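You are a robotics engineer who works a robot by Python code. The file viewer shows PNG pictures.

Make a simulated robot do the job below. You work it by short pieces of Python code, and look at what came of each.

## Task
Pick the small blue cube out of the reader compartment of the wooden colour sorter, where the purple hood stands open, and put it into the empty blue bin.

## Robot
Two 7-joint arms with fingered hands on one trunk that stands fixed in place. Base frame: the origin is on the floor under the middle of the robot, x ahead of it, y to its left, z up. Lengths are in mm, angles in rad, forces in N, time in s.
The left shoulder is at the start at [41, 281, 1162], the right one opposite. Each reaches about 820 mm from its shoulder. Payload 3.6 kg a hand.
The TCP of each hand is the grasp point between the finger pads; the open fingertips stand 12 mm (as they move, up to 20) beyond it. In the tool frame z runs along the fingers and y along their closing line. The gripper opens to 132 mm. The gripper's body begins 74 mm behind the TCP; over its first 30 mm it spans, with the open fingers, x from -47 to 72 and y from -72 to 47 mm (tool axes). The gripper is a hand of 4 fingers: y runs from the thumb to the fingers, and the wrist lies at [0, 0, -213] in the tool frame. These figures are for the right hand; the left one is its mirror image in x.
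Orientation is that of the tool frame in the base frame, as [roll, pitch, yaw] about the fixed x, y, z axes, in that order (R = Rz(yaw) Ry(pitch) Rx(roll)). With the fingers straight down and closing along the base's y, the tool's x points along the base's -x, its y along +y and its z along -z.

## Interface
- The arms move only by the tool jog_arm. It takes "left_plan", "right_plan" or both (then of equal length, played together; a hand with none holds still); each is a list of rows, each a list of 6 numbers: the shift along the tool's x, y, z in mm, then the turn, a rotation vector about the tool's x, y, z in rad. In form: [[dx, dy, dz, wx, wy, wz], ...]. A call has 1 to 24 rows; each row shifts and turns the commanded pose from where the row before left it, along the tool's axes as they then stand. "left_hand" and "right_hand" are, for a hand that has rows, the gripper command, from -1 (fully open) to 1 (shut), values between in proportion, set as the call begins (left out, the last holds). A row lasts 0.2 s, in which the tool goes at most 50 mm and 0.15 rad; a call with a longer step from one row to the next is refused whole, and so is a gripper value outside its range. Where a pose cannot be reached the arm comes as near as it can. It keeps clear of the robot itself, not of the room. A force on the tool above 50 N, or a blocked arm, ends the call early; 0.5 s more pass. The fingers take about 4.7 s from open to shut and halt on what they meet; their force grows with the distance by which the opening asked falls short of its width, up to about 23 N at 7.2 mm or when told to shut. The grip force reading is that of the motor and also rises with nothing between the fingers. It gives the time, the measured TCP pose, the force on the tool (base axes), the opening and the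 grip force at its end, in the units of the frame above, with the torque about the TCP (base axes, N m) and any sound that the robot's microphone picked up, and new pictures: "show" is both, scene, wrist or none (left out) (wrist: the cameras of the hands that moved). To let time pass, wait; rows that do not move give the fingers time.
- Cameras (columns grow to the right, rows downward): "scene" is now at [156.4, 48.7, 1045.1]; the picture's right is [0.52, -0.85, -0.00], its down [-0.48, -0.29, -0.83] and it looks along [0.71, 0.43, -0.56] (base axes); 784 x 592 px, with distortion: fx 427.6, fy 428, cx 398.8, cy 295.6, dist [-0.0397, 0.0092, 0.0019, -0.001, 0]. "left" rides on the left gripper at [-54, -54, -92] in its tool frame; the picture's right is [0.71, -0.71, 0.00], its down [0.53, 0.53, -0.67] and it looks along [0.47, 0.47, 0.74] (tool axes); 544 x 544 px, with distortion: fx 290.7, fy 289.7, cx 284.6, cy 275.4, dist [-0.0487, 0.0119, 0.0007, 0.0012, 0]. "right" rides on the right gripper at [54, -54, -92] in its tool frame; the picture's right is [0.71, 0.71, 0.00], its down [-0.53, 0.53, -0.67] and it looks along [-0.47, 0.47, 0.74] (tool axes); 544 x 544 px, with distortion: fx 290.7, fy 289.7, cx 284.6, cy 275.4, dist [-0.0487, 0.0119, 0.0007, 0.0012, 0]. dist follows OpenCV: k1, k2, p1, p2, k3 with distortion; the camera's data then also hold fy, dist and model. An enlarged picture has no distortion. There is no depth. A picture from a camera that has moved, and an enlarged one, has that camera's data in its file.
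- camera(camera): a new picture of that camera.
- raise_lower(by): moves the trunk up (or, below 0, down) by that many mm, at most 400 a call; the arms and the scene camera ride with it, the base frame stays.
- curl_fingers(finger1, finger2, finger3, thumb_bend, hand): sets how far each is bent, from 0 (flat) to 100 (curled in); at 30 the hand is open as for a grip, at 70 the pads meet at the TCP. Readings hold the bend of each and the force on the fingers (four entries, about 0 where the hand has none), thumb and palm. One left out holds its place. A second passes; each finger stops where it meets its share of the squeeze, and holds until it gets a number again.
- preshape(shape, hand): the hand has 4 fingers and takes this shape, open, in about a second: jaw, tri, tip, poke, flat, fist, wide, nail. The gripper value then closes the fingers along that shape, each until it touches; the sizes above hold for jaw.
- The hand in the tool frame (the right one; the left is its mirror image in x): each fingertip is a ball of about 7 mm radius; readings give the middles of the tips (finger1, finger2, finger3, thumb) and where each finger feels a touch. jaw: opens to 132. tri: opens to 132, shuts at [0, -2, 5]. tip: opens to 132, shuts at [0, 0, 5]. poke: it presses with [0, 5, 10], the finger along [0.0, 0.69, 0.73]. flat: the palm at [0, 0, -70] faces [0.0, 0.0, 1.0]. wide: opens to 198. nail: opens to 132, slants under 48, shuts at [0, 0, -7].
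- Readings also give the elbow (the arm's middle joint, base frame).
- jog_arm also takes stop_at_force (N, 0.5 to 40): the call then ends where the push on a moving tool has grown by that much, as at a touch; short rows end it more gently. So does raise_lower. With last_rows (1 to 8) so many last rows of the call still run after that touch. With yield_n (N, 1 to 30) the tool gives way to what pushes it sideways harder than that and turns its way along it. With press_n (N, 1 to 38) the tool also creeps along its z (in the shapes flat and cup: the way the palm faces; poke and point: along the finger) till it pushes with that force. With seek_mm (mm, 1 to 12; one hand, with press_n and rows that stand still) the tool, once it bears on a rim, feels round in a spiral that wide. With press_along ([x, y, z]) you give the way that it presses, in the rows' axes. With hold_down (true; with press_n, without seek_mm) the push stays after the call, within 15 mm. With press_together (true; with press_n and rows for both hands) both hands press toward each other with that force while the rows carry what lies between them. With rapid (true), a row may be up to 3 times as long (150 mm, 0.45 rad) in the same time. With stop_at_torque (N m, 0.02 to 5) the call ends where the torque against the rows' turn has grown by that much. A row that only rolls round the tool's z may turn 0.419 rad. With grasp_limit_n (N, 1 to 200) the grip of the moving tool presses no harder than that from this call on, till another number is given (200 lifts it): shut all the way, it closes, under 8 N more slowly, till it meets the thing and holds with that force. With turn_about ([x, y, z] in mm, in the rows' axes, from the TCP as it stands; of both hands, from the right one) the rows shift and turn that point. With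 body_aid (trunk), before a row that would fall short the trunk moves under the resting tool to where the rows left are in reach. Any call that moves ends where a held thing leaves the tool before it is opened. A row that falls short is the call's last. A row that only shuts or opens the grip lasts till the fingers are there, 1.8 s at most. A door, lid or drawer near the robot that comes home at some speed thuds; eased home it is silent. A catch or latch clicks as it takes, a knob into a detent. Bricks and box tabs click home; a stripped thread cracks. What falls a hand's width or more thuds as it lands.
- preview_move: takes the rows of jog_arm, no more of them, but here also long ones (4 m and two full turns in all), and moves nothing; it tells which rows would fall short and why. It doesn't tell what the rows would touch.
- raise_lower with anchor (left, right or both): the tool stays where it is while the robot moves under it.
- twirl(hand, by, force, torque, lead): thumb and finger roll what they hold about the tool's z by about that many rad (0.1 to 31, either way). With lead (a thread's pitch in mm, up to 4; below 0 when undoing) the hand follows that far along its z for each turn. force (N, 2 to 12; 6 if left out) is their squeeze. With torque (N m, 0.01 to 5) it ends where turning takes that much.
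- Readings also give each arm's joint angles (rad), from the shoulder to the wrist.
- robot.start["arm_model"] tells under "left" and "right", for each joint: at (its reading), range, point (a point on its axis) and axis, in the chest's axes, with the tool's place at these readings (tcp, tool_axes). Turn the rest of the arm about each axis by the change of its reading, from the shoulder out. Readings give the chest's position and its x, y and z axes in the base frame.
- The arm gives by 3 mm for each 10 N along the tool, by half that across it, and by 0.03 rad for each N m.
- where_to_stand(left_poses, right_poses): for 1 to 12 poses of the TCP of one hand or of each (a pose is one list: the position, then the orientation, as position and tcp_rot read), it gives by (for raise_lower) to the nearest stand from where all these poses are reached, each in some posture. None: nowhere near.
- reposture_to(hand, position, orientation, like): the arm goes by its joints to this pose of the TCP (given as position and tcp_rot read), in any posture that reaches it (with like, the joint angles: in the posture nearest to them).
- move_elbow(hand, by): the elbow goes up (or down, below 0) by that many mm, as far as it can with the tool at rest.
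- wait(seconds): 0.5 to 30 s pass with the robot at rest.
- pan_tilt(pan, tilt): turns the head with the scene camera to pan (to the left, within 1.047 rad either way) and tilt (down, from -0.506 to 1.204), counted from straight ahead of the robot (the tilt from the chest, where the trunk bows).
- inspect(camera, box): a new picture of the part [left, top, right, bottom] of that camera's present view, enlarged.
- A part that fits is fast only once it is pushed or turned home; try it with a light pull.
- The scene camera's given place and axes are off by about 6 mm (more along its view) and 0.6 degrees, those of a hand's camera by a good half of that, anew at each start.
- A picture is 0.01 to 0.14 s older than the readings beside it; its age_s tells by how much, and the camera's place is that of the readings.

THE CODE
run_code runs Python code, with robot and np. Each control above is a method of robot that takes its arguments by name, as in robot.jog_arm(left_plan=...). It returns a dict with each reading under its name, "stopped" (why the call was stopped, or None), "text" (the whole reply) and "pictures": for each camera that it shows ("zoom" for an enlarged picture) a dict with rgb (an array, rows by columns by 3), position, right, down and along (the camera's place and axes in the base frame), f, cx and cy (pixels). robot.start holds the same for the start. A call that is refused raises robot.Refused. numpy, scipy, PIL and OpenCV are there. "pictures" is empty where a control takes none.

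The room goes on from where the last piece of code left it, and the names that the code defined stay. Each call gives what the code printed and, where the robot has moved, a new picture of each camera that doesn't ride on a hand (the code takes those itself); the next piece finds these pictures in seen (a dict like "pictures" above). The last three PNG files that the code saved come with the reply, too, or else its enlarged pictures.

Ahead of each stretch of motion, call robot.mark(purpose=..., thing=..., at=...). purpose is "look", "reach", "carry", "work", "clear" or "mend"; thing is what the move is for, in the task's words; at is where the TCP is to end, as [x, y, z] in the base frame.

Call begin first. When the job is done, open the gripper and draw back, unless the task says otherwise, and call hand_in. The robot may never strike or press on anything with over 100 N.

Request:
begin()

```text
The code runs in /workdir/runs/start0.
clock: 0.0
left_position: [302.7, 356.4, 1077.2]
left_tcp_rot: [-3.141, 0.0, -3.141]
left_contact_force: [0.1, -0.4, 0.0]
left_ft_torque: [0.0, -0.01, 0.01]
left_width: 131.9
left_finger_force: 0.0
left_shape: jaw
left_bend: [30.0, 30.0, 30.0, 30.0]
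left_finger forces: [0.0, 0.1, 0.0, 0.0, 0.0, 0.1]
left_fingertips: [[-72.4, 0.2, 4.9], [-0.1, 72.9, 5.2], [73.7, 0.6, 4.5], [0.1, -74.1, 4.4]]
left_joint angles: [0.846, 1.566, -0.314, 2.295, -1.189, 1.85, -0.543]
left_elbow: [135.6, 578.8, 1203.0]
right_position: [417.4, 44.1, 1034.9]
right_tcp_rot: [-3.142, -0.002, -3.139]
right_contact_force: [0.6, -0.3, 0.8]
right_ft_torque: [-0.01, 0.03, 0.0]
right_width: 132.0
right_finger_force: 0.0
right_shape: jaw
right_bend: [30.0, 30.0, 30.0, 30.0]
right_finger forces: [0.0, 0.1, 0.1, 0.1, 0.0, 0.0]
right_fingertips: [[72.9, -0.4, 5.2], [-0.1, 72.4, 4.7], [-71.9, 0.5, 5.4], [-0.1, -74.2, 4.7]]
right_joint angles: [1.56, 0.222, -0.949, 1.412, 1.456, -1.88, -0.115]
right_elbow: [357.3, -228.8, 1164.8]
trunk travel left (down, up): [-432.0, 243.0]
chest position: [6.7, 0.5, 1155.4]
chest axes: [[0.9996, 0.0004, -0.0269], [-0.0004, 1.0, -0.0001], [0.0269, 0.0001, 0.9996]]
head pan, tilt: [0.546, 0.597]
at 0 s; pictures: scene
```

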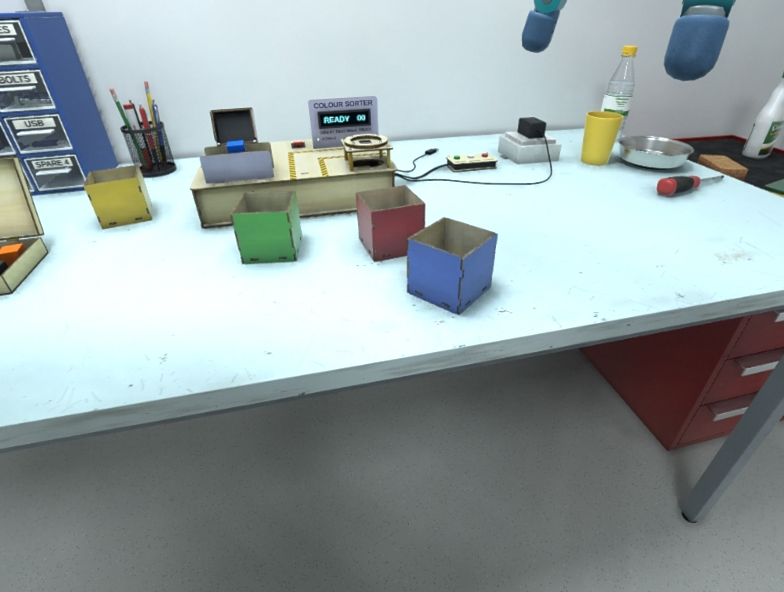

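```python
from PIL import Image
print(robot.start.keys())
print(robot.start['arm_model'])
def save(p,name):
    Image.fromarray(p['rgb']).save(name)
def info(p):
    print({k:v for k,v in p.items() if k!='rgb'})
s0=robot.start['pictures']['scene']; info(s0)
r=robot.inspect(camera='scene',box=[170,80,330,200]); z1=r['pictures']['zoom']; save(z1,'z1.png'); info(z1)
r=robot.camera(camera='left'); l0=r['pictures']['left']; save(l0,'l0.png'); info(l0)
r=robot.camera(camera='right'); r0=r['pictures']['right']; save(r0,'r0.png'); info(r0)
```

```text
dict_keys(['stopped', 'text', 'clock', 'left_position', 'left_tcp_rot', 'left_contact_force', 'left_ft_torque', 'left_width', 'left_finger_force', 'left_shape', 'left_bend', 'left_finger forces', 'left_fingertips', 'left_joint angles', 'left_elbow', 'right_position', 'right_tcp_rot', 'right_contact_force', 'right_ft_torque', 'right_width', 'right_finger_force', 'right_shape', 'right_bend', 'right_finger forces', 'right_fingertips', 'right_joint angles', 'right_elbow', 'trunk travel left (down, up)', 'chest position', 'chest axes', 'head pan, tilt', 'pictures', 'arm_model'])
{'left': {'at': [0.84596, 1.56608, -0.31381, 2.29458, -1.18874, 1.85005, -0.5421], 'range': [[-1.15192, 2.96706], [-0.40143, 2.56563], [-2.56563, 2.56563], [0.03491, 2.51327], [-2.86234, 2.86234], [-2.00713, 2.00713], [-3.00197, 3.00197]], 'point': [[19.0, 214.5, 1.5], [34.1, 280.5, 8.0], [55.1, 371.3, 16.6], [128.9, 576.2, 50.4], [195.3, 516.9, 88.0], [291.0, 355.7, 144.6], [292.5, 355.7, 89.6]], 'axis': [[0.0002, -0.9553, -0.2956], [0.6624, -0.2213, 0.7157], [-0.2245, -0.9701, -0.0922], [0.4753, -0.0264, -0.8794], [-0.4888, 0.8232, -0.2889], [0.856, 0.5165, 0.0232], [-0.027, 0.0, 0.9996]], 'slides': [False, False, False, False, False, False, False], 'tcp': [296.8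, 355.7, -68.2], 'tool_axes': [[-0.9996, -0.0006, -0.027], [-0.0006, 1.0, 0.0], [0.027, 0.0, -0.9996]]}, 'right': {'at': [1.55945, 0.22201, -0.94981, 1.41249, 1.45595, -1.88059, -0.11554], 'range': [[-1.15192, 2.96706], [-0.40143, 2.56563], [-2.56563, 2.56563], [0.03491, 2.51327], [-2.86234, 2.86234], [-2.00713, 2.00713], [-3.00197, 3.00197]], 'point': [[19.0, -214.7, 1.5], [39.1, -276.8, 20.5], [132.4, -270.2, 17.4], [348.5, -227.0, 19.4], [386.8, -142.1, 45.4], [406.5, 43.2, 105.6], [408.0, 43.2, 50.7]], 'axis': [[-0.0002, -0.9554, 0.2955], [-0.0105, -0.2954, -0.9553], [0.9969, 0.0711, -0.033], [0.0538, -0.3141, 0.9479], [0.1008, 0.9461, 0.3078], [0.9931, -0.1145, 0.0265], [0.0267, 0.0001, -0.9996]], 'slides': [False, False, False, False, False, False, False], 'tcp': [412.2, 43.2, -107.2], 'tool_axes': [[-0.9996, -0.0009, -0.0267], [-0.0009, 1.0, 0.0001], [0.0267, 0.0001, -0.9996]]}}
{'position': array([ 156.4,   48.7, 1045.1]), 'right': array([ 5.200e-01, -8.542e-01, -4.000e-04]), 'down': array([-0.4805, -0.2922, -0.8269]), 'along': array([ 0.7062,  0.4301, -0.5624]), 'f': 427.6, 'cx': 398.8, 'cy': 295.6, 'fy': 428.0, 'dist': array([-0.0397,  0.0092,  0.0019, -0.001 ,  0.    ]), 'model': 'radial', 'age_s': 0.104}
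{'position': array([ 156.4,   48.7, 1045.1]), 'right': array([ 5.200e-01, -8.542e-01, -4.000e-04]), 'down': array([-0.4805, -0.2922, -0.8269]), 'along': array([ 0.7062,  0.4301, -0.5624]), 'f': 2031.6, 'cx': 1110.1, 'cy': 1046.8, 'age_s': 0.104}
{'position': array([ 357. ,  301.1, 1168.6]), 'right': array([-7.071e-01, -7.071e-01,  2.000e-04]), 'down': array([-0.5265,  0.5266,  0.6675]), 'along': array([-0.472 ,  0.4719, -0.7446]), 'f': 290.7, 'cx': 284.6, 'cy': 275.4, 'fy': 289.7, 'dist': array([-0.0487,  0.0119,  0.0007,  0.0012,  0.    ]), 'model': 'radial', 'age_s': 0.095}
{'position': array([ 362.1,   -9.8, 1127.3]), 'right': array([-0.7086,  0.7056,  0.0012]), 'down': array([0.5256, 0.5265, 0.6683]), 'along': array([ 0.471 ,  0.4742, -0.7439]), 'f': 290.7, 'cx': 284.6, 'cy': 275.4, 'fy': 289.7, 'dist': array([-0.0487,  0.0119,  0.0007,  0.0012,  0.    ]), 'model': 'radial', 'age_s': 0.085}
at 0 s; pictures: z1.png, l0.png, r0.png
```

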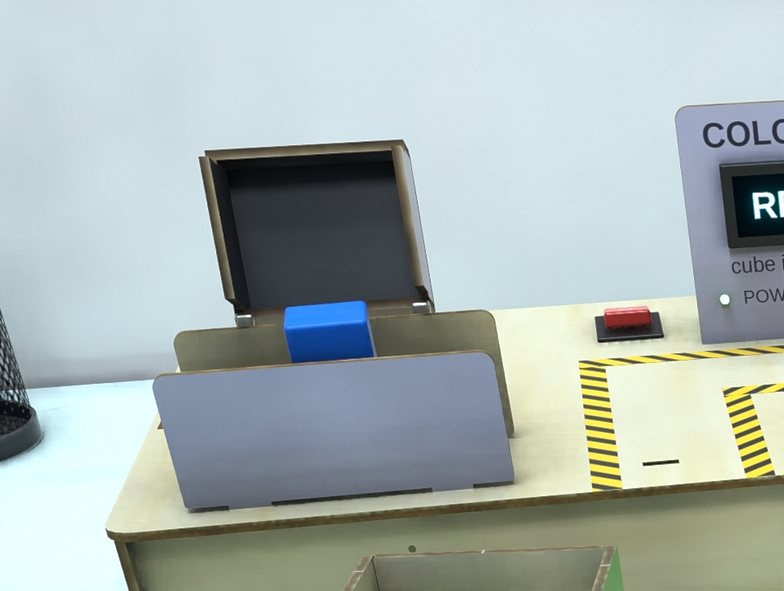

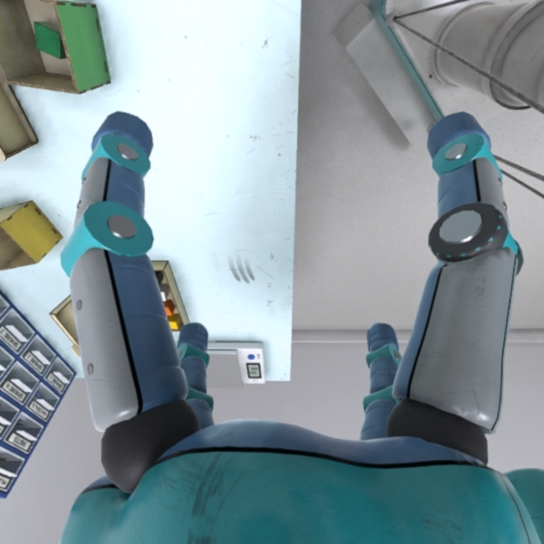

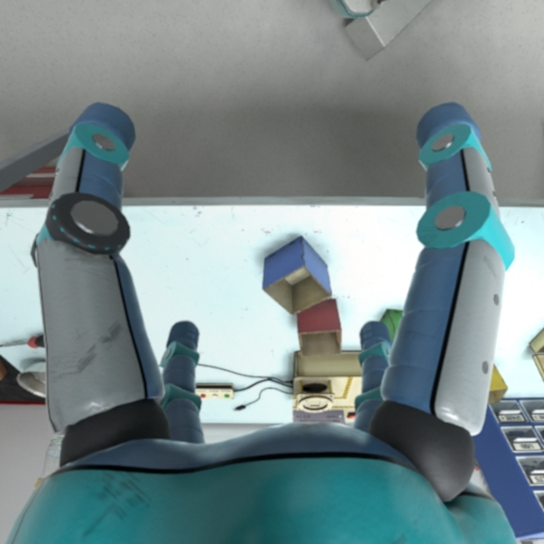

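```python
r=robot.inspect(camera='scene',box=[340,170,520,320]); z2=r['pictures']['zoom']; save(z2,'z2.png'); info(z2)
r=robot.inspect(camera='right',box=[240,225,380,365]); z3=r['pictures']['zoom']; save(z3,'z3.png'); info(z3)
r=robot.inspect(camera='left',box=[0,0,200,200]); z4=r['pictures']['zoom']; save(z4,'z4.png'); info(z4)
```

```text
{'position': array([ 156.4,   48.7, 1045.1]), 'right': array([ 5.200e-01, -8.542e-01, -4.000e-04]), 'down': array([-0.4805, -0.2922, -0.8269]), 'along': array([ 0.7062,  0.4301, -0.5624]), 'f': 1673.2, 'cx': 268.1, 'cy': 495.5, 'age_s': 0.104}
{'position': array([ 362.1,   -9.8, 1127.3]), 'right': array([-0.7086,  0.7056,  0.0012]), 'down': array([0.5256, 0.5265, 0.6683]), 'along': array([ 0.471 ,  0.4742, -0.7439]), 'f': 1116.9, 'cx': 173.5, 'cy': 195.7, 'age_s': 0.085}
{'position': array([ 357. ,  301.1, 1168.6]), 'right': array([-7.071e-01, -7.071e-01,  2.000e-04]), 'down': array([-0.5265,  0.5266,  0.6675]), 'along': array([-0.472 ,  0.4719, -0.7446]), 'f': 731.7, 'cx': 758.8, 'cy': 736.1, 'age_s': 0.095}
at 0 s; pictures: z2.png, z3.png, z4.png
```

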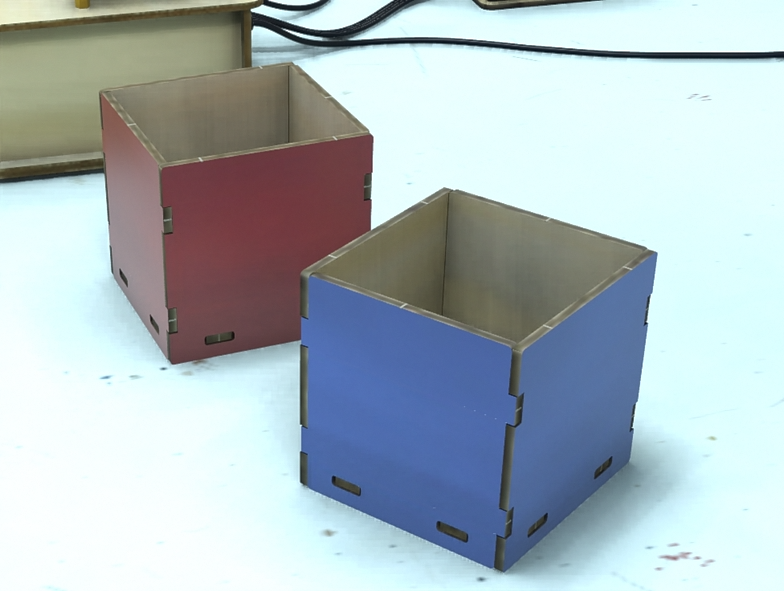

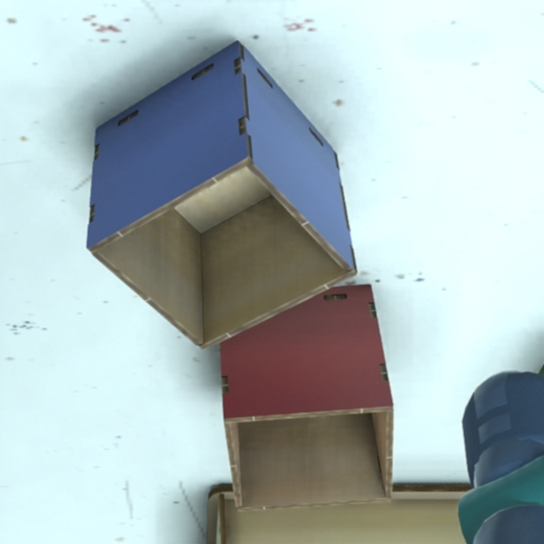

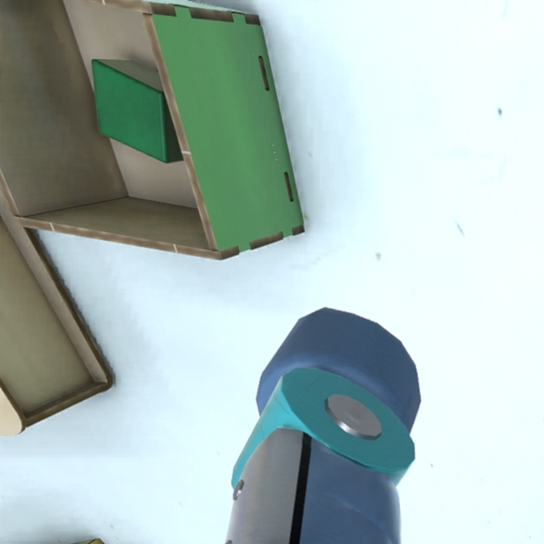

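```python
import cv2
def ray(p,u,v):
    fx=p['f']; fy=p.get('fy',fx)
    if 'dist' in p:
        K=np.array([[fx,0,p['cx']],[0,fy,p['cy']],[0,0,1]])
        x,y=cv2.undistortPoints(np.array([[[u,v]]],float),K,np.array(p['dist']))[0,0]
    else:
        x=(u-p['cx'])/fx; y=(v-p['cy'])/fy
    d=x*np.array(p['right'])+y*np.array(p['down'])+np.array(p['along'])
    return np.array(p['position'],float), d/np.linalg.norm(d)
def tri(*obs):
    A=np.zeros((3,3)); b=np.zeros(3); rs=[]
    for p,u,v in obs:
        o,d=ray(p,u,v); M=np.eye(3)-np.outer(d,d); A+=M; b+=M@o; rs.append((o,M))
    X=np.linalg.solve(A,b)
    return X.round(1),[round(float(np.linalg.norm(M@(X-o))),1) for o,M in rs]
def onz(p,u,v,z):
    o,d=ray(p,u,v); return (o+d*(z-o[2])/d[2]).round(1)
def proj(p,X):
    X=np.array(X,float)-np.array(p['position'])
    c=np.array([X@p['right'],X@p['down'],X@p['along']])
    fx=p['f']; fy=p.get('fy',fx)
    K=np.array([[fx,0,p['cx']],[0,fy,p['cy']],[0,0,1]])
    return cv2.projectPoints(c.reshape(1,3),np.zeros(3),np.zeros(3),K,np.array(p.get('dist',np.zeros(5))))[0].ravel()
for n,a,b in [('near top',(517,349),(249,161)),('near bot',(502,571),(238,40)),('left top',(302,272),(356,272)),('right top',(657,253),(87,249)),('far top',(448,188),(203,348)),('right bot',(630,461),(96,128)),('left bot',(301,484),(337,154)),
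  ('red nl top',(161,167),(393,407)),('red nr top',(373,134),(223,419)),('red nl bot',(171,363),(371,285)),('red fl top',(100,91),(392,501)),('red fr top',(293,63),(236,510))]:
    print(n,tri((z2,*a),(z3,*b)))
```

```text
near top (array([523.1, 192.5, 826. ]), [2.6, 2.6])
near bot (array([521.7, 189.9, 754.4]), [2.7, 2.7])
left top (array([531.5, 263.6, 826.3]), [2.7, 2.7])
right top (array([595.5, 180.7, 827. ]), [2.5, 2.5])
far top (array([603.8, 252.9, 827.6]), [2.6, 2.6])
right bot (array([594.3, 179.4, 755.6]), [2.5, 2.5])
left bot (array([531.4, 263.5, 753.9]), [1.9, 1.9])
red nl top (array([573.5, 341.5, 826.1]), [2.4, 2.4])
red nr top (array([631.5, 294.5, 827. ]), [2.7, 2.7])
red nl bot (array([572.3, 339.7, 754.3]), [2.3, 2.3])
red fl top (array([618.6, 399.2, 826.2]), [2.0, 2.0])
red fr top (array([677.5, 353. , 826.4]), [2.9, 2.9])
at 0 s; pictures: none, as the robot has not moved
```

```python
r=robot.inspect(camera='scene',box=[170,90,410,270]); z5=r['pictures']['zoom']; save(z5,'z5.png'); info(z5)
r=robot.inspect(camera='scene',box=[180,100,300,195]); z6=r['pictures']['zoom']; save(z6,'z6.png'); info(z6)
r=robot.inspect(camera='right',box=[280,320,420,440]); z7=r['pictures']['zoom']; save(z7,'z7.png'); info(z7)
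```

```text
{'position': array([ 156.4,   48.7, 1045.1]), 'right': array([ 5.200e-01, -8.542e-01, -4.000e-04]), 'down': array([-0.4805, -0.2922, -0.8269]), 'along': array([ 0.7062,  0.4301, -0.5624]), 'f': 1370.6, 'cx': 747.2, 'cy': 673.0, 'age_s': 0.104}
{'position': array([ 156.4,   48.7, 1045.1]), 'right': array([ 5.200e-01, -8.542e-01, -4.000e-04]), 'down': array([-0.4805, -0.2922, -0.8269]), 'along': array([ 0.7062,  0.4301, -0.5624]), 'f': 2569.4, 'cx': 1358.8, 'cy': 1198.2, 'age_s': 0.104}
{'position': array([ 362.1,   -9.8, 1127.3]), 'right': array([-0.7086,  0.7056,  0.0012]), 'down': array([0.5256, 0.5265, 0.6683]), 'along': array([ 0.471 ,  0.4742, -0.7439]), 'f': 1105.7, 'cx': 18.2, 'cy': -134.1, 'age_s': 0.085}
at 0 s; pictures: z5.png, z6.png, z7.png
```

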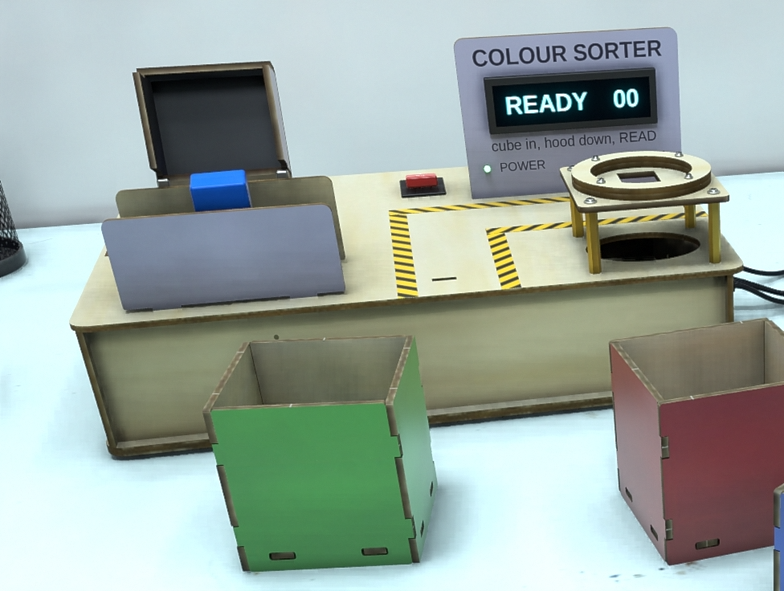

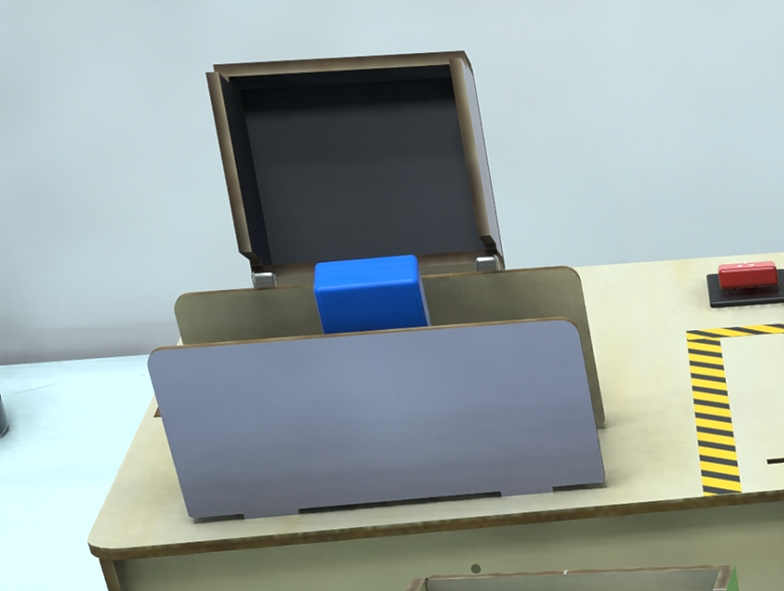

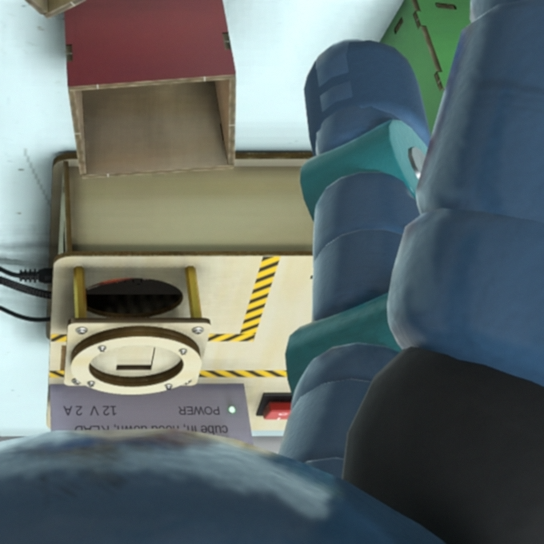

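```python
print('LED',tri((z5,487,169),(z7,232,409)))
print('stripe end',tri((z5,510,288),(z7,270,257)))
print('deck FR',tri((z5,742,267),(z7,54,256)))
print('post',tri((z5,594,271),(z7,191,268)))
print('button',tri((z5,437,176),(z7,266,415)))
print('base FL',onz(z5,110,459,754), onz(z4,115,384,754), tri((z5,110,459),(z4,115,384)))
print('deck FL',tri((z5,71,326),(z4,20,434)))
print('green', tri((z5,243,571),(z4,304,232)), tri((z5,204,409),(z4,220,259)))
for z in (812,816,820):
    print(z,'deck FL',onz(z6,90,547,z),'FR',onz(z5,742,267,z),'front wall bot',onz(z6,192,522,z),onz(z6,606,486,z),'back wall bot R',onz(z6,605,428,z))
```

```text
LED (array([775.3, 599.1, 839.2]), [2.7, 2.7])
stripe end (array([663.7, 492.4, 820.2]), [2.7, 2.7])
deck FR (array([747.2, 408.5, 820.9]), [4.0, 4.0])
post (array([699.3, 467.1, 823. ]), [2.9, 2.9])
button (array([779.5, 643. , 829. ]), [2.2, 2.2])
base FL [519.  635.4 754. ] [513.9 628.1 754. ] (array([511.7, 623.4, 759.9]), [0.0, 0.0])
deck FL (array([512.2, 626.6, 825.1]), [0.8, 0.8])
green (array([470.1, 486.9, 759.2]), [1.1, 1.1]) (array([469.5, 485.9, 831.8]), [0.8, 0.8])
812 deck FL [534.  660.8 812. ] FR [778.  430.4 812. ] front wall bot [559.9 654.  812. ] [637.2 581.5 812. ] back wall bot R [673.6 618.3 812. ]
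816 deck FL [527.5 650.3 816. ] FR [767.3 423.9 816. ] front wall bot [553.  643.7 816. ] [629.  572.4 816. ] back wall bot R [664.8 608.5 816. ]
820 deck FL [521.  639.8 820. ] FR [756.7 417.3 820. ] front wall bot [546.1 633.3 820. ] [620.7 563.2 820. ] back wall bot R [655.9 598.7 820. ]
at 0 s; pictures: none, as the robot has not moved
```

```python
from scipy.spatial.transform import Rotation as Rot
L=np.array([0.728,-0.686,0]); L/=np.linalg.norm(L); D=np.array([-L[1],L[0],0]); Z=np.array([0,0,1.])
P0=np.array([546.1,633.3,820])
def onpl(p,u,v,P,n):
    o,d=ray(p,u,v); return o+d*((P-o)@n)/(d@n)
def loc(X): return np.array([(X-P0)@L,(X-P0)@D,X[2]]).round(1)
for n,(u,v),dd in [('fw top L',(160,350),0),('fw top R',(565,320),0),('bw top L',(185,295),50),('bw top R',(567,268),50),('hingeL',(264,280),52),('hingeR',(486,263),52),
   ('cube FL',(314,283),13),('cube FR',(419,276),13),('cube BL',(316,263),38),('cube BR',(416,256),38),
   ('hood TL',(207,73),45),('hood TR',(462,58),45),('hood TL',(207,73),60),('hood TR',(462,58),60),('hood TL',(207,73),75),('hood TR',(462,58),75)]:
    X=onpl(z6,u,v,P0+D*dd,D); print(n,X.round(1),loc(X))
def Rtool(tilt,sign=1):
    z=-Z*np.cos(tilt)+D*np.sin(tilt); y=-L*sign; x=np.cross(y,z)
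    return np.column_stack([x,y,z])
def rpy(R): return Rot.from_matrix(R).as_euler('xyz').tolist()
C=np.array([598,616,866.])
for t in (0,10,15,20,25,30):
    r=robot.where_to_stand(left_poses=[list(C)+rpy(Rtool(np.radians(t))), list(C+[0,0,70])+rpy(Rtool(np.radians(t)))])
    print(t,r['text'])
```

```text
fw top L [548.2 631.3 862.9] [  2.9  -0.  862.9]
fw top R [618.3 565.3 863.1] [ 99.2  -0.  863.1]
bw top L [583.4 666.9 863.2] [  4.1  50.  863.2]
bw top R [653.6 600.7 863.5] [100.7  50.  863.5]
hingeL [599.1 654.8 865.2] [ 23.9  52.  865.2]
hingeR [640.  616.2 865.7] [ 80.1  52.  865.7]
cube FL [584.3 615.2 873.1] [ 40.2  13.  873.1]
cube FR [602.6 597.9 873. ] [ 65.4  13.  873. ]
cube BL [600.6 634.2 871.9] [ 39.1  38.  871.9]
cube BR [618.6 617.2 872. ] [ 63.8  38.  872. ]
hood TL [593.5 650.5 917.1] [ 22.7  45.  917.1]
hood TR [638.  608.6 917.6] [ 83.8  45.  917.6]
hood TL [602.4 662.7 914.5] [ 20.8  60.  914.5]
hood TR [647.8 619.9 915. ] [ 83.1  60.  915. ]
hood TL [611.3 674.9 911.9] [ 18.9  75.  911.9]
hood TR [657.6 631.3 912.5] [ 82.5  75.  912.5]
0 by: None
10 by: None
15 by: None
20 by: None
25 by: -100.0
30 by: -100.0
at 0 s; pictures: scene
```

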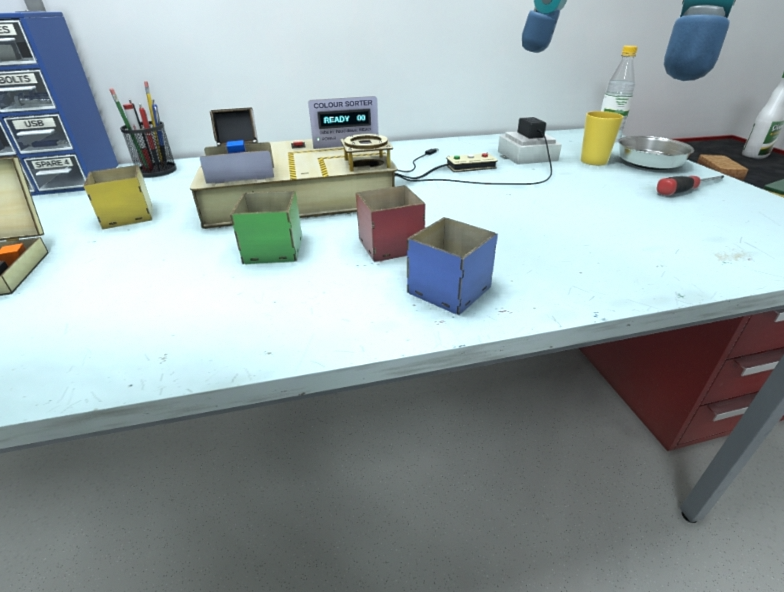

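```python
for t in (32,35,38,40,45):
    r=robot.where_to_stand(left_poses=[[601,616,862]+rpy(Rtool(np.radians(t))), [601,616,930]+rpy(Rtool(np.radians(t)))])
    print(t,r['text'])
st=robot.start
def pose(r,h='left'): return np.array(r[h+'_position'],float), Rot.from_euler('xyz',r[h+'_tcp_rot']).as_matrix()
p0,R0=pose(st)
for t in (30,35,40):
    R1=Rtool(np.radians(t)); p1=np.array([601,616,930.])
    row=list(R0.T@(p1-p0))+list(Rot.from_matrix(R0.T@R1).as_rotvec())
    row2=list(R1.T@np.array([0,0,-68.]))+[0,0,0]
    print(t,robot.preview_move(left_plan=[row,row2])['text'])
# thumb geometry in tool frame
for n,(u,v),x in [('tip',(456,130),0),('dip',(456,152),-9),('pip',(460,227),-11),('mcp',(440,440),-11)]:
    X=onpl(l0,u,v,p0+R0[:,0]*x,R0[:,0]); Y=onpl(l0,u,v,p0+R0[:,1]*x,R0[:,1]); print(n,(R0.T@(X-p0)).round(1),(R0.T@(Y-p0)).round(1))
for tp in st['left_fingertips']: print(tp,proj(l0,p0+R0@np.array(tp)))
for n,(u,v) in [('g FL',(204,409)),('g FR',(393,402)),('g BL',(246,341)),('g BR',(416,335))]:
    X=onz(z5,u,v,826.5); print(n,X,loc(X))
r=robot.inspect(camera='left',box=[272,60,544,500]); save(r['pictures']['zoom'],'a.png')
r=robot.inspect(camera='scene',box=[500,0,760,120]); save(r['pictures']['zoom'],'b.png')
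```

```text
32 by: -100.0
35 by: -100.0
38 by: -200.0
40 by: -200.0
45 by: -200.0
30 every row is in reach
left fingertips at the last pose, as now bent (base frame): [[645.0, 663.0, 896.0], [548.0, 667.0, 859.0], [558.0, 571.0, 823.0], [654.0, 567.0, 859.0]]
35 every row is in reach
left fingertips at the last pose, as now bent (base frame): [[643.0, 661.0, 901.0], [548.0, 668.0, 860.0], [561.0, 574.0, 818.0], [655.0, 567.0, 860.0]]
40 every row is in reach
left fingertips at the last pose, as now bent (base frame): [[640.0, 658.0, 907.0], [549.0, 668.0, 860.0], [564.0, 577.0, 813.0], [655.0, 568.0, 860.0]]
tip [  0.  -74.9   2.7] [-208.4   -0.  -358.6]
dip [ -9.  -67.8 -21.2] [-223.9   -9.  -354.2]
pip [-11.  -58.  -45.9] [-775.9  -11.  -850.4]
mcp [-11.  -40.8 -78.1] [ 77.5 -11.  -51.1]
[-72.4, 0.2, 4.9] [119.882834  134.9150074]
[-0.1, 72.9, 5.2] [189.16481504 332.83666817]
[73.7, 0.6, 4.5] [377.82293162 335.13485458]
[0.1, -74.1, 4.4] [451.29024692 130.50769062]
g FL [477.9 496.2 826.5] [  44.4 -146.6  826.5]
g FR [521.9 437.1 826.5] [ 116.9 -159.4  826.5]
g BL [538.4 539.9 826.5] [ 58.4 -73.3 826.5]
g BR [582.8 480.9 826.5] [131.2 -85.7 826.5]
at 0 s; pictures: scene, a.png, b.png
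```

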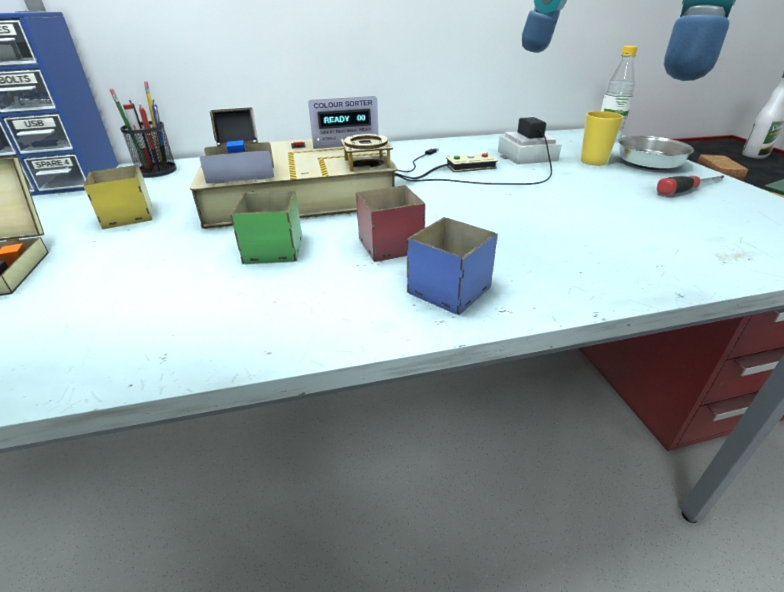

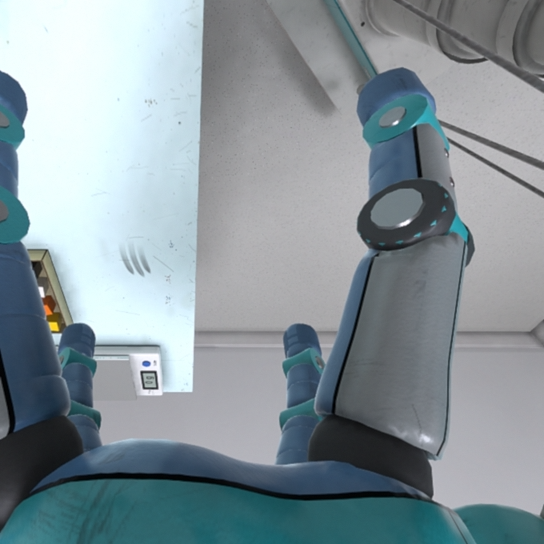

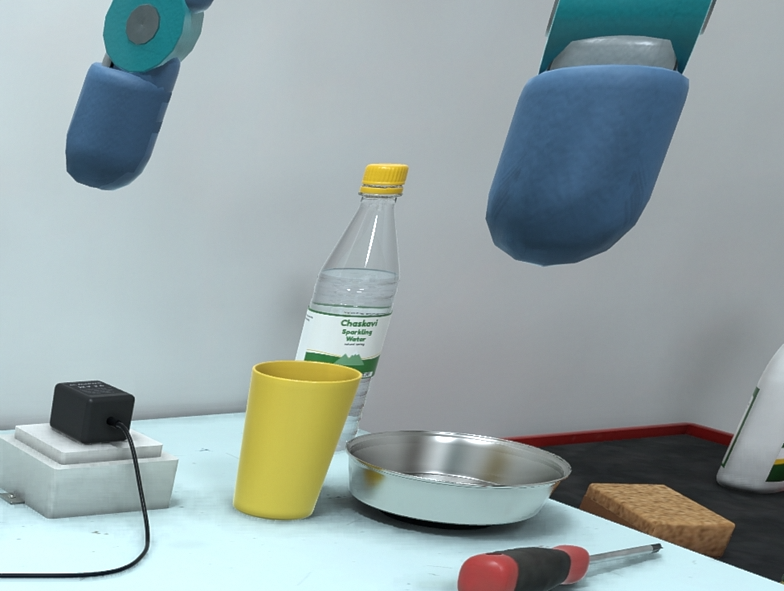

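```python
robot.mark(purpose='reach',thing='small blue cube',at=[599,614,866])
r=robot.curl_fingers(finger1=0,finger2=53,finger3=25,thumb_bend=53,hand='left')
print(r['text']); last=r
r=robot.camera(camera='left'); l1=r['pictures']['left']; save(l1,'l1.png')
```

```text
clock: 1.9
left_position: [301.2, 354.6, 1079.0]
left_tcp_rot: [-3.141, -0.002, 3.141]
left_contact_force: [-0.5, -0.5, -0.7]
left_mean force: [0.06, -0.13, -0.05]
left_ft_torque: [-0.02, 0.0, -0.01]
left_width: 88.5
left_finger_force: 0.1
left_shape: fingers
left_bend: [6.0, 53.0, 25.0, 52.0]
left_finger forces: [0.0, 0.0, 0.0, 0.1, 0.1, 0.0]
left_fingertips: [[-96.3, -0.1, -10.0], [0.6, 35.0, 4.4], [76.3, -0.3, 2.1], [-0.1, -35.0, 4.7]]
left_joint angles: [0.85, 1.567, -0.312, 2.293, -1.183, 1.854, -0.541]
left_elbow: [138.2, 576.0, 1202.6]
right_position: [417.3, 43.6, 1034.6]
right_tcp_rot: [-3.142, -0.002, -3.139]
right_contact_force: [0.0, 0.6, -0.5]
right_mean force: [0.23, 0.03, 0.18]
right_ft_torque: [0.04, -0.03, 0.03]
right_width: 132.0
right_finger_force: 0.1
right_shape: jaw
right_bend: [30.0, 30.0, 30.0, 30.0]
right_finger forces: [0.0, 0.0, 0.1, 0.1, 0.0, 0.1]
right_fingertips: [[72.9, -0.4, 5.2], [-0.1, 72.4, 4.7], [-71.9, 0.5, 5.4], [-0.1, -74.2, 4.7]]
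right_joint angles: [1.559, 0.223, -0.949, 1.414, 1.456, -1.881, -0.115]
right_elbow: [357.3, -228.8, 1164.8]
trunk travel left (down, up): [-432.0, 243.0]
chest position: [6.6, 0.5, 1155.4]
chest axes: [[0.9996, 0.0003, -0.0269], [-0.0003, 1.0, -0.0001], [0.0269, 0.0001, 0.9996]]
head pan, tilt: [0.546, 0.597]
at 2 s; pictures: scene, l1.png
```

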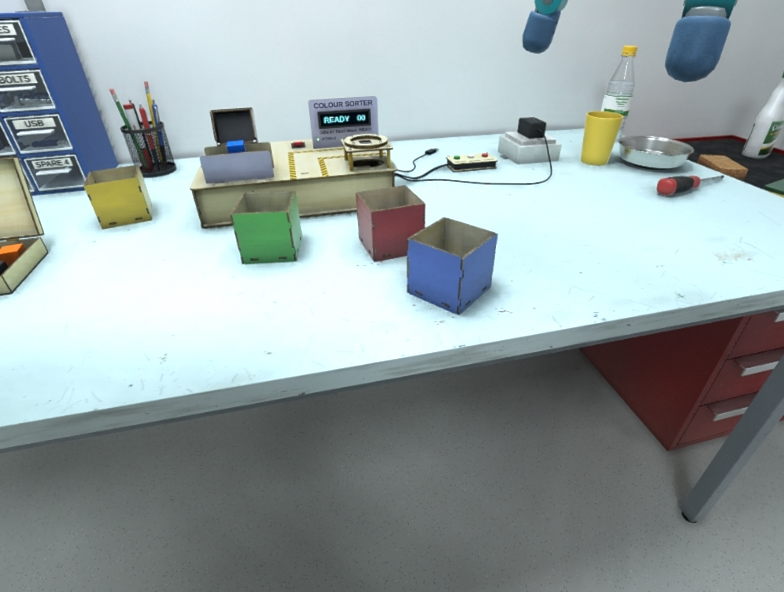

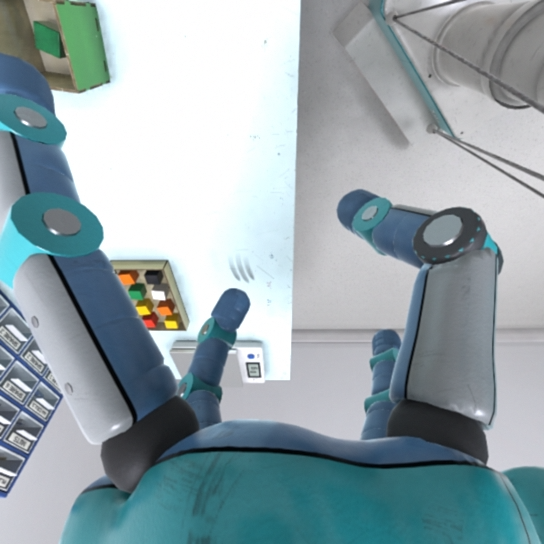

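```python
p0,R0=pose(last)
def tl(p,u,v,ax,off,p0,R0): return (R0.T@(onpl(p,u,v,p0+R0[:,ax]*off,R0[:,ax])-p0)).round(1)
print('f1 pip',tl(l1,62,222,1,-11,p0,R0),'dip',tl(l1,30,117,1,-9,p0,R0))
print('f1 underside',[tl(l1,u,v,1,-2,p0,R0) for u,v in [(45,80),(66,135),(75,180),(103,235),(130,300),(165,365)]])
print('th pip',tl(l1,443,230,0,-11,p0,R0),'dip',tl(l1,370,213,0,-9,p0,R0))
und=[tl(l1,u,v,1,-2,p0,R0) for u,v in [(45,80),(66,135),(75,180),(103,235),(130,300),(165,365)]]
for t in (30,35,40,45):
    R1=Rtool(np.radians(t)); p1=P0+52*L+24*D; p1[2]=865
    print(t,[loc(p1+R1@x)[1:].tolist() for x in und],'f3',loc(p1+R1@np.array([76.3,0,2.1])), loc(p1+R1@np.array([72,0,-50])))
```

```text
f1 pip [-63.2 -11.  -51.7] dip [-80.6  -9.  -30.5]
f1 underside [array([-91.6,  -2. ,  -3.7]), array([-78.1,  -2. , -18.4]), array([-69.3,  -2. , -30.5]), array([-58.1,  -2. , -40.5]), array([-47.1,  -2. , -52.1]), array([-36. ,  -2. , -61.7])]
th pip [-11.  -53.3 -43.3] dip [ -9.  -41.1 -19.2]
30 [[101.5, 914.0], [82.4, 920.0], [68.8, 926.1], [54.1, 929.1], [38.7, 933.7], [24.3, 936.4]] f3 [ 52. -41. 825.] [ 52.  -63.4 872.3]
35 [[96.9, 920.6], [77.4, 924.9], [63.3, 929.7], [48.4, 931.5], [32.7, 934.7], [18.1, 936.2]] f3 [ 52.  -37.3 819.5] [ 52.  -63.7 864.7]
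40 [[91.8, 926.7], [72.0, 929.3], [57.5, 932.9], [42.5, 933.4], [26.6, 935.2], [11.9, 935.4]] f3 [ 52.  -33.1 814.3] [ 52.  -63.3 857. ]
45 [[86.2, 932.4], [66.2, 933.2], [51.4, 935.6], [36.4, 934.7], [20.5, 935.1], [5.8, 934.1]] f3 [ 52.  -28.5 809.6] [ 52.  -62.3 849.4]
at 2 s; pictures: none, as the robot has not moved
```

```python
from scipy.spatial.transform import Slerp
def rows_from(p,R,poses):
    out=[]
    for q,S in poses:
        out.append([float(x) for x in list(R.T@(q-p))+list(Rot.from_matrix(R.T@S).as_rotvec())]); p,R=q,S
    return out
def bez(pts,s):
    pts=[np.array(x,float) for x in pts]
    while len(pts)>1: pts=[a*(1-s)+b*s for a,b in zip(pts[:-1],pts[1:])]
    return pts[0]
def ease(t): return t*t*(3-2*t)
def path(pts,Ra,Rb,n,r0=0,r1=1):
    sl=Slerp([0,1],Rot.from_matrix([Ra,Rb])); out=[]
    for i in range(1,n+1):
        t=i/n
        out.append((bez(pts,ease(t)),sl(ease(np.clip((t-r0)/(r1-r0),0,1))).as_matrix()))
    return out
Rg=Rtool(np.radians(37))
pre=P0+52*L+10*D; pre[2]=925
p0,R0=pose(last)
ps=path([p0,pre+[-50,-50,90],pre],R0,Rg,15,0,0.9)
rows=rows_from(p0,R0,ps)
print(np.abs([np.linalg.norm(x[:3]) for x in rows]).max(),max(np.linalg.norm(x[3:]) for x in rows))
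pv=robot.preview_move(left_plan=rows); print(pv['text'])
if 'every row is in reach' in pv['text']:
    r=robot.jog_arm(left_plan=rows,show='wrist'); last=r; print(r['text'])
    l2=robot.camera(camera='left')['pictures']['left']; save(l2,'l2.png')
    z8=robot.inspect(camera='scene',box=[130,20,350,200])['pictures']['zoom']; save(z8,'z8.png')
```

```text
46.18690176361414 0.11411445537957321
every row is in reach
left fingertips at the last pose, as now bent (base frame): [[639.0, 658.0, 991.0], [568.0, 633.0, 921.0], [550.0, 563.0, 877.0], [619.0, 585.0, 921.0]]
clock: 5.4
left_position: [590.1, 605.5, 925.7]
left_tcp_rot: [3.137, 0.647, -2.327]
left_contact_force: [-0.6, -0.2, -0.3]
left_ft_torque: [-0.04, -0.02, -0.01]
left_width: 88.5
left_finger_force: 0.0
left_shape: fingers
left_bend: [6.0, 53.0, 25.0, 52.0]
left_finger forces: [0.0, 0.0, 0.0, 0.1, 0.0, 0.1]
left_fingertips: [[-96.3, -0.1, -10.0], [0.6, 35.0, 4.4], [78.0, -0.3, 3.0], [-0.1, -35.0, 4.7]]
left_joint angles: [0.831, 1.169, -0.702, 1.255, -2.351, 1.246, -0.485]
left_elbow: [212.0, 536.6, 1098.2]
right_position: [417.6, 44.2, 1034.9]
right_tcp_rot: [-3.142, -0.002, -3.139]
right_contact_force: [0.9, 0.1, 0.1]
right_ft_torque: [0.0, -0.04, -0.02]
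right_width: 132.0
right_finger_force: 0.0
right_shape: jaw
right_bend: [30.0, 30.0, 30.0, 30.0]
right_finger forces: [0.0, 0.0, 0.0, 0.0, 0.0, 0.1]
right_fingertips: [[72.9, -0.4, 5.2], [-0.1, 72.4, 4.7], [-71.9, 0.5, 5.4], [-0.1, -74.2, 4.7]]
right_joint angles: [1.56, 0.222, -0.949, 1.41, 1.457, -1.881, -0.117]
right_elbow: [357.3, -228.8, 1164.8]
left joints allow a turn about the tool's z of: [2.618, -3.84]
trunk travel left (down, up): [-432.0, 243.0]
chest position: [6.9, 0.5, 1155.2]
chest axes: [[0.9996, 0.0002, -0.0271], [-0.0002, 1.0, 0.0], [0.0271, 0.0, 0.9996]]
head pan, tilt: [0.546, 0.597]
at 5 s; pictures: scene, l2.png, z8.png
```

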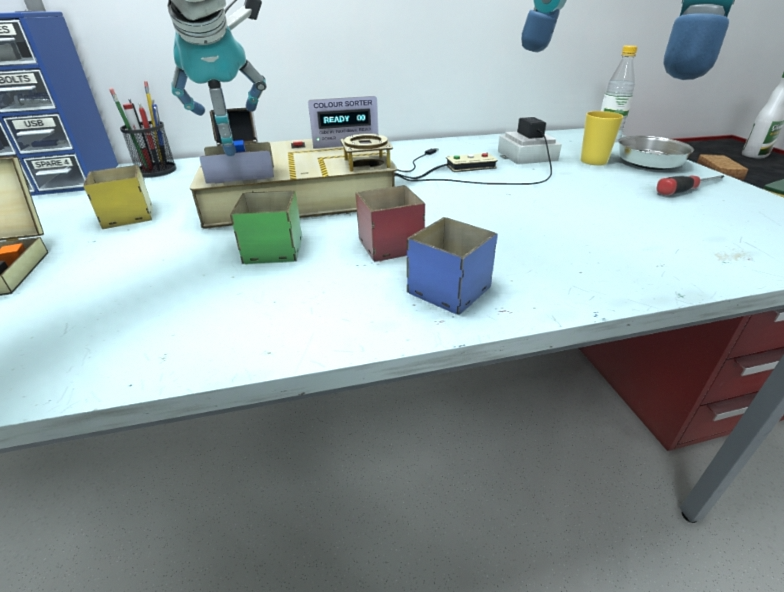

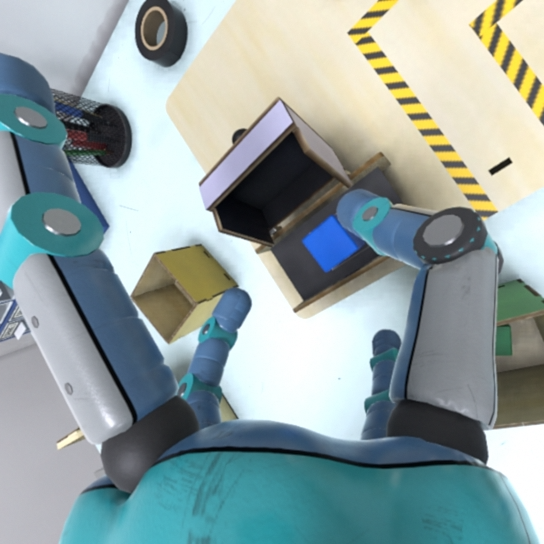

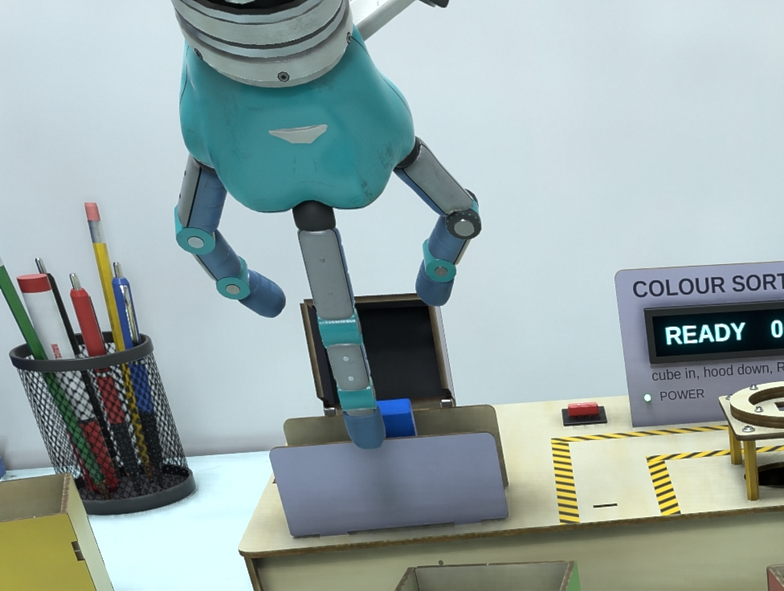

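```python
z9=robot.inspect(camera='left',box=[185,90,425,330])['pictures']['zoom']; save(z9,'z9.png'); info(z9)
z10=robot.inspect(camera='left',box=[280,190,385,295])['pictures']['zoom']; save(z10,'z10.png'); info(z10)
p0,R0=pose(last)
for tp in last['left_fingertips']: print(tp,proj(z8,p0+R0@np.array(tp)),proj(l2,p0+R0@np.array(tp)))
info(z8)
```

```text
{'position': array([ 620.9,  559.4, 1031. ]), 'right': array([ 0.128 , -0.8941, -0.4293]), 'down': array([-0.9453, -0.241 ,  0.22  ]), 'along': array([-0.3002,  0.3776, -0.876 ]), 'f': 641.0, 'cx': 225.9, 'cy': 421.9, 'age_s': 0.106}
{'position': array([ 620.9,  559.4, 1031. ]), 'right': array([ 0.128 , -0.8941, -0.4293]), 'down': array([-0.9453, -0.241 ,  0.22  ]), 'along': array([-0.3002,  0.3776, -0.876 ]), 'f': 1487.9, 'cx': 24.6, 'cy': 442.8, 'age_s': 0.106}
[-96.3, -0.1, -10.0] [331.11886893 115.53736679] [ 0.20876808 70.97344193]
[0.6, 35.0, 4.4] [274.72894656 306.86884029] [233.99208276 297.43703688]
[78.0, -0.3, 3.0] [372.03533382 441.09405052] [386.06970947 336.68048117]
[-0.1, -35.0, 4.7] [435.37970454 298.53468393] [352.19380018 202.53800732]
{'position': array([ 156.6,   48.6, 1044.9]), 'right': array([ 5.198e-01, -8.543e-01, -5.000e-04]), 'down': array([-0.4807, -0.2921, -0.8268]), 'along': array([ 0.7062,  0.43  , -0.5625]), 'f': 1342.4, 'cx': 902.5, 'cy': 891.9, 'age_s': 0.081}
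at 5 s; pictures: z9.png, z10.png
```

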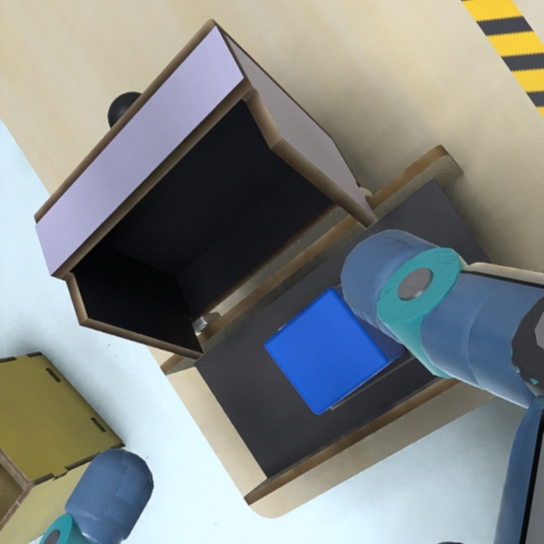

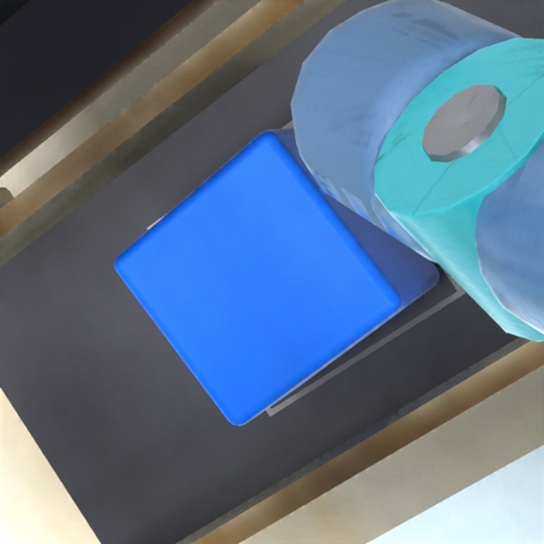

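```python
def corr(p,du=-3.5,dv=-7):
    q=dict(p); q['cx']=p['cx']+du*p['f']/1342.4; q['cy']=p['cy']+dv*p['f']/1342.4; return q
for zz in (z6,corr(z6)):
    cs=[]
    for n,a,b in [('FL',(314,280),(235,428)),('FR',(419,273),(403,301)),('BL',(315,263),(112,265)),('BR',(417,256),(268,128))]:
        X,e=tri((zz,*a),(z10,*b)); cs.append(X); print(n,X,loc(X),e)
    print('centre',np.mean(cs,0),loc(np.mean(cs,0)))
    for n,a,b in [('hood top front L',(214,65),(52,275)),('hood top front R',(465,51),(245,80)),('hinge L',(264,280),(201,323)),('fw L',(152,353),(247,499)),('bw R',(574,270),(441,149)),('bw L',(178,298),(163,367))]:
        X,e=tri((zz,*a),(z9,*b)); print(n,X,loc(X),e)
for z in (905,910,915): print('hood back',loc(onz(z9,213,18,z)),loc(onz(z9,35,217,z)))
z11=robot.inspect(camera='scene',box=[175,80,285,165])['pictures']['zoom']
im=z11['rgb'].copy()
for tp in last['left_fingertips']:
    X=p0+R0@np.array(tp); u=proj(z11,X); rr=7*z11['f']/((X-z11['position'])@z11['along'])
    cv2.circle(im,(int(u[0]),int(u[1])),int(rr),(255,0,0),1)
Image.fromarray(im).save('c.png'); info(z11)
```

```text
FL [575.5 601.6 877.3] [ 43.1  -2.9 877.3] [1.0, 1.0]
FR [593.5 586.1 877.3] [ 66.9  -1.8 877.3] [0.3, 0.3]
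BL [590.1 619.3 875.8] [ 41.6  20.  875.8] [0.9, 0.9]
BR [608.3 603.7 875.9] [ 65.6  21.1 875.9] [0.3, 0.3]
centre [591.85  602.675 876.575] [ 54.3   9.1 876.6]
hood top front L [602.8 657.2 915.9] [ 24.9  56.3 915.9] [1.8, 1.8]
hood top front R [644.1 613.6 917.9] [ 84.8  52.9 917.9] [0.3, 0.3]
hinge L [591.1 642.2 868.3] [ 26.6  37.3 868.3] [1.1, 1.1]
fw L [540.9 621.8 864.8] [  4.1 -11.9 864.8] [1.3, 1.3]
bw R [642.3 585.8 867.4] [102.6  31.4 867.4] [0.1, 0.1]
bw L [574.7 655.1 865.4] [  5.9  35.5 865.4] [1.6, 1.6]
FL [575.4 601.7 874.4] [ 43.   -2.9 874.4] [0.0, 0.0]
FR [593.6 586.  874.2] [ 67.   -1.8 874.2] [0.5, 0.5]
BL [590.3 619.7 872.8] [ 41.5  20.4 872.8] [0.1, 0.1]
BR [608.7 604.  872.6] [ 65.7  21.6 872.6] [0.6, 0.6]
centre [592.   602.85 873.5 ] [ 54.3   9.3 873.5]
hood top front L [603.3 658.2 913.2] [ 24.6  57.3 913.2] [0.6, 0.6]
hood top front R [645.3 614.6 914.5] [ 85.   54.4 914.5] [0.5, 0.5]
hinge L [591.4 642.8 865.2] [ 26.5  38.  865.2] [0.1, 0.1]
fw L [540.7 621.9 862.2] [  3.9 -12.  862.2] [0.2, 0.2]
bw R [643.2 586.  863.7] [103.1  32.2 863.7] [0.7, 0.7]
bw L [574.8 655.8 862.5] [  5.5  36.1 862.5] [0.4, 0.4]
hood back [ 84.8  72.6 905. ] [ 24.9  74.5 905. ]
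hood back [ 85.6  69.5 910. ] [ 28.2  71.5 910. ]
hood back [ 86.4  66.6 915. ] [ 31.3  68.4 915. ]
{'position': array([ 156.6,   48.6, 1044.9]), 'right': array([ 5.198e-01, -8.543e-01, -5.000e-04]), 'down': array([-0.4807, -0.2921, -0.8268]), 'along': array([ 0.7062,  0.43  , -0.5625]), 'f': 2848.9, 'cx': 1533.4, 'cy': 1467.4, 'age_s': 0.081}
at 5 s; pictures: c.png
```

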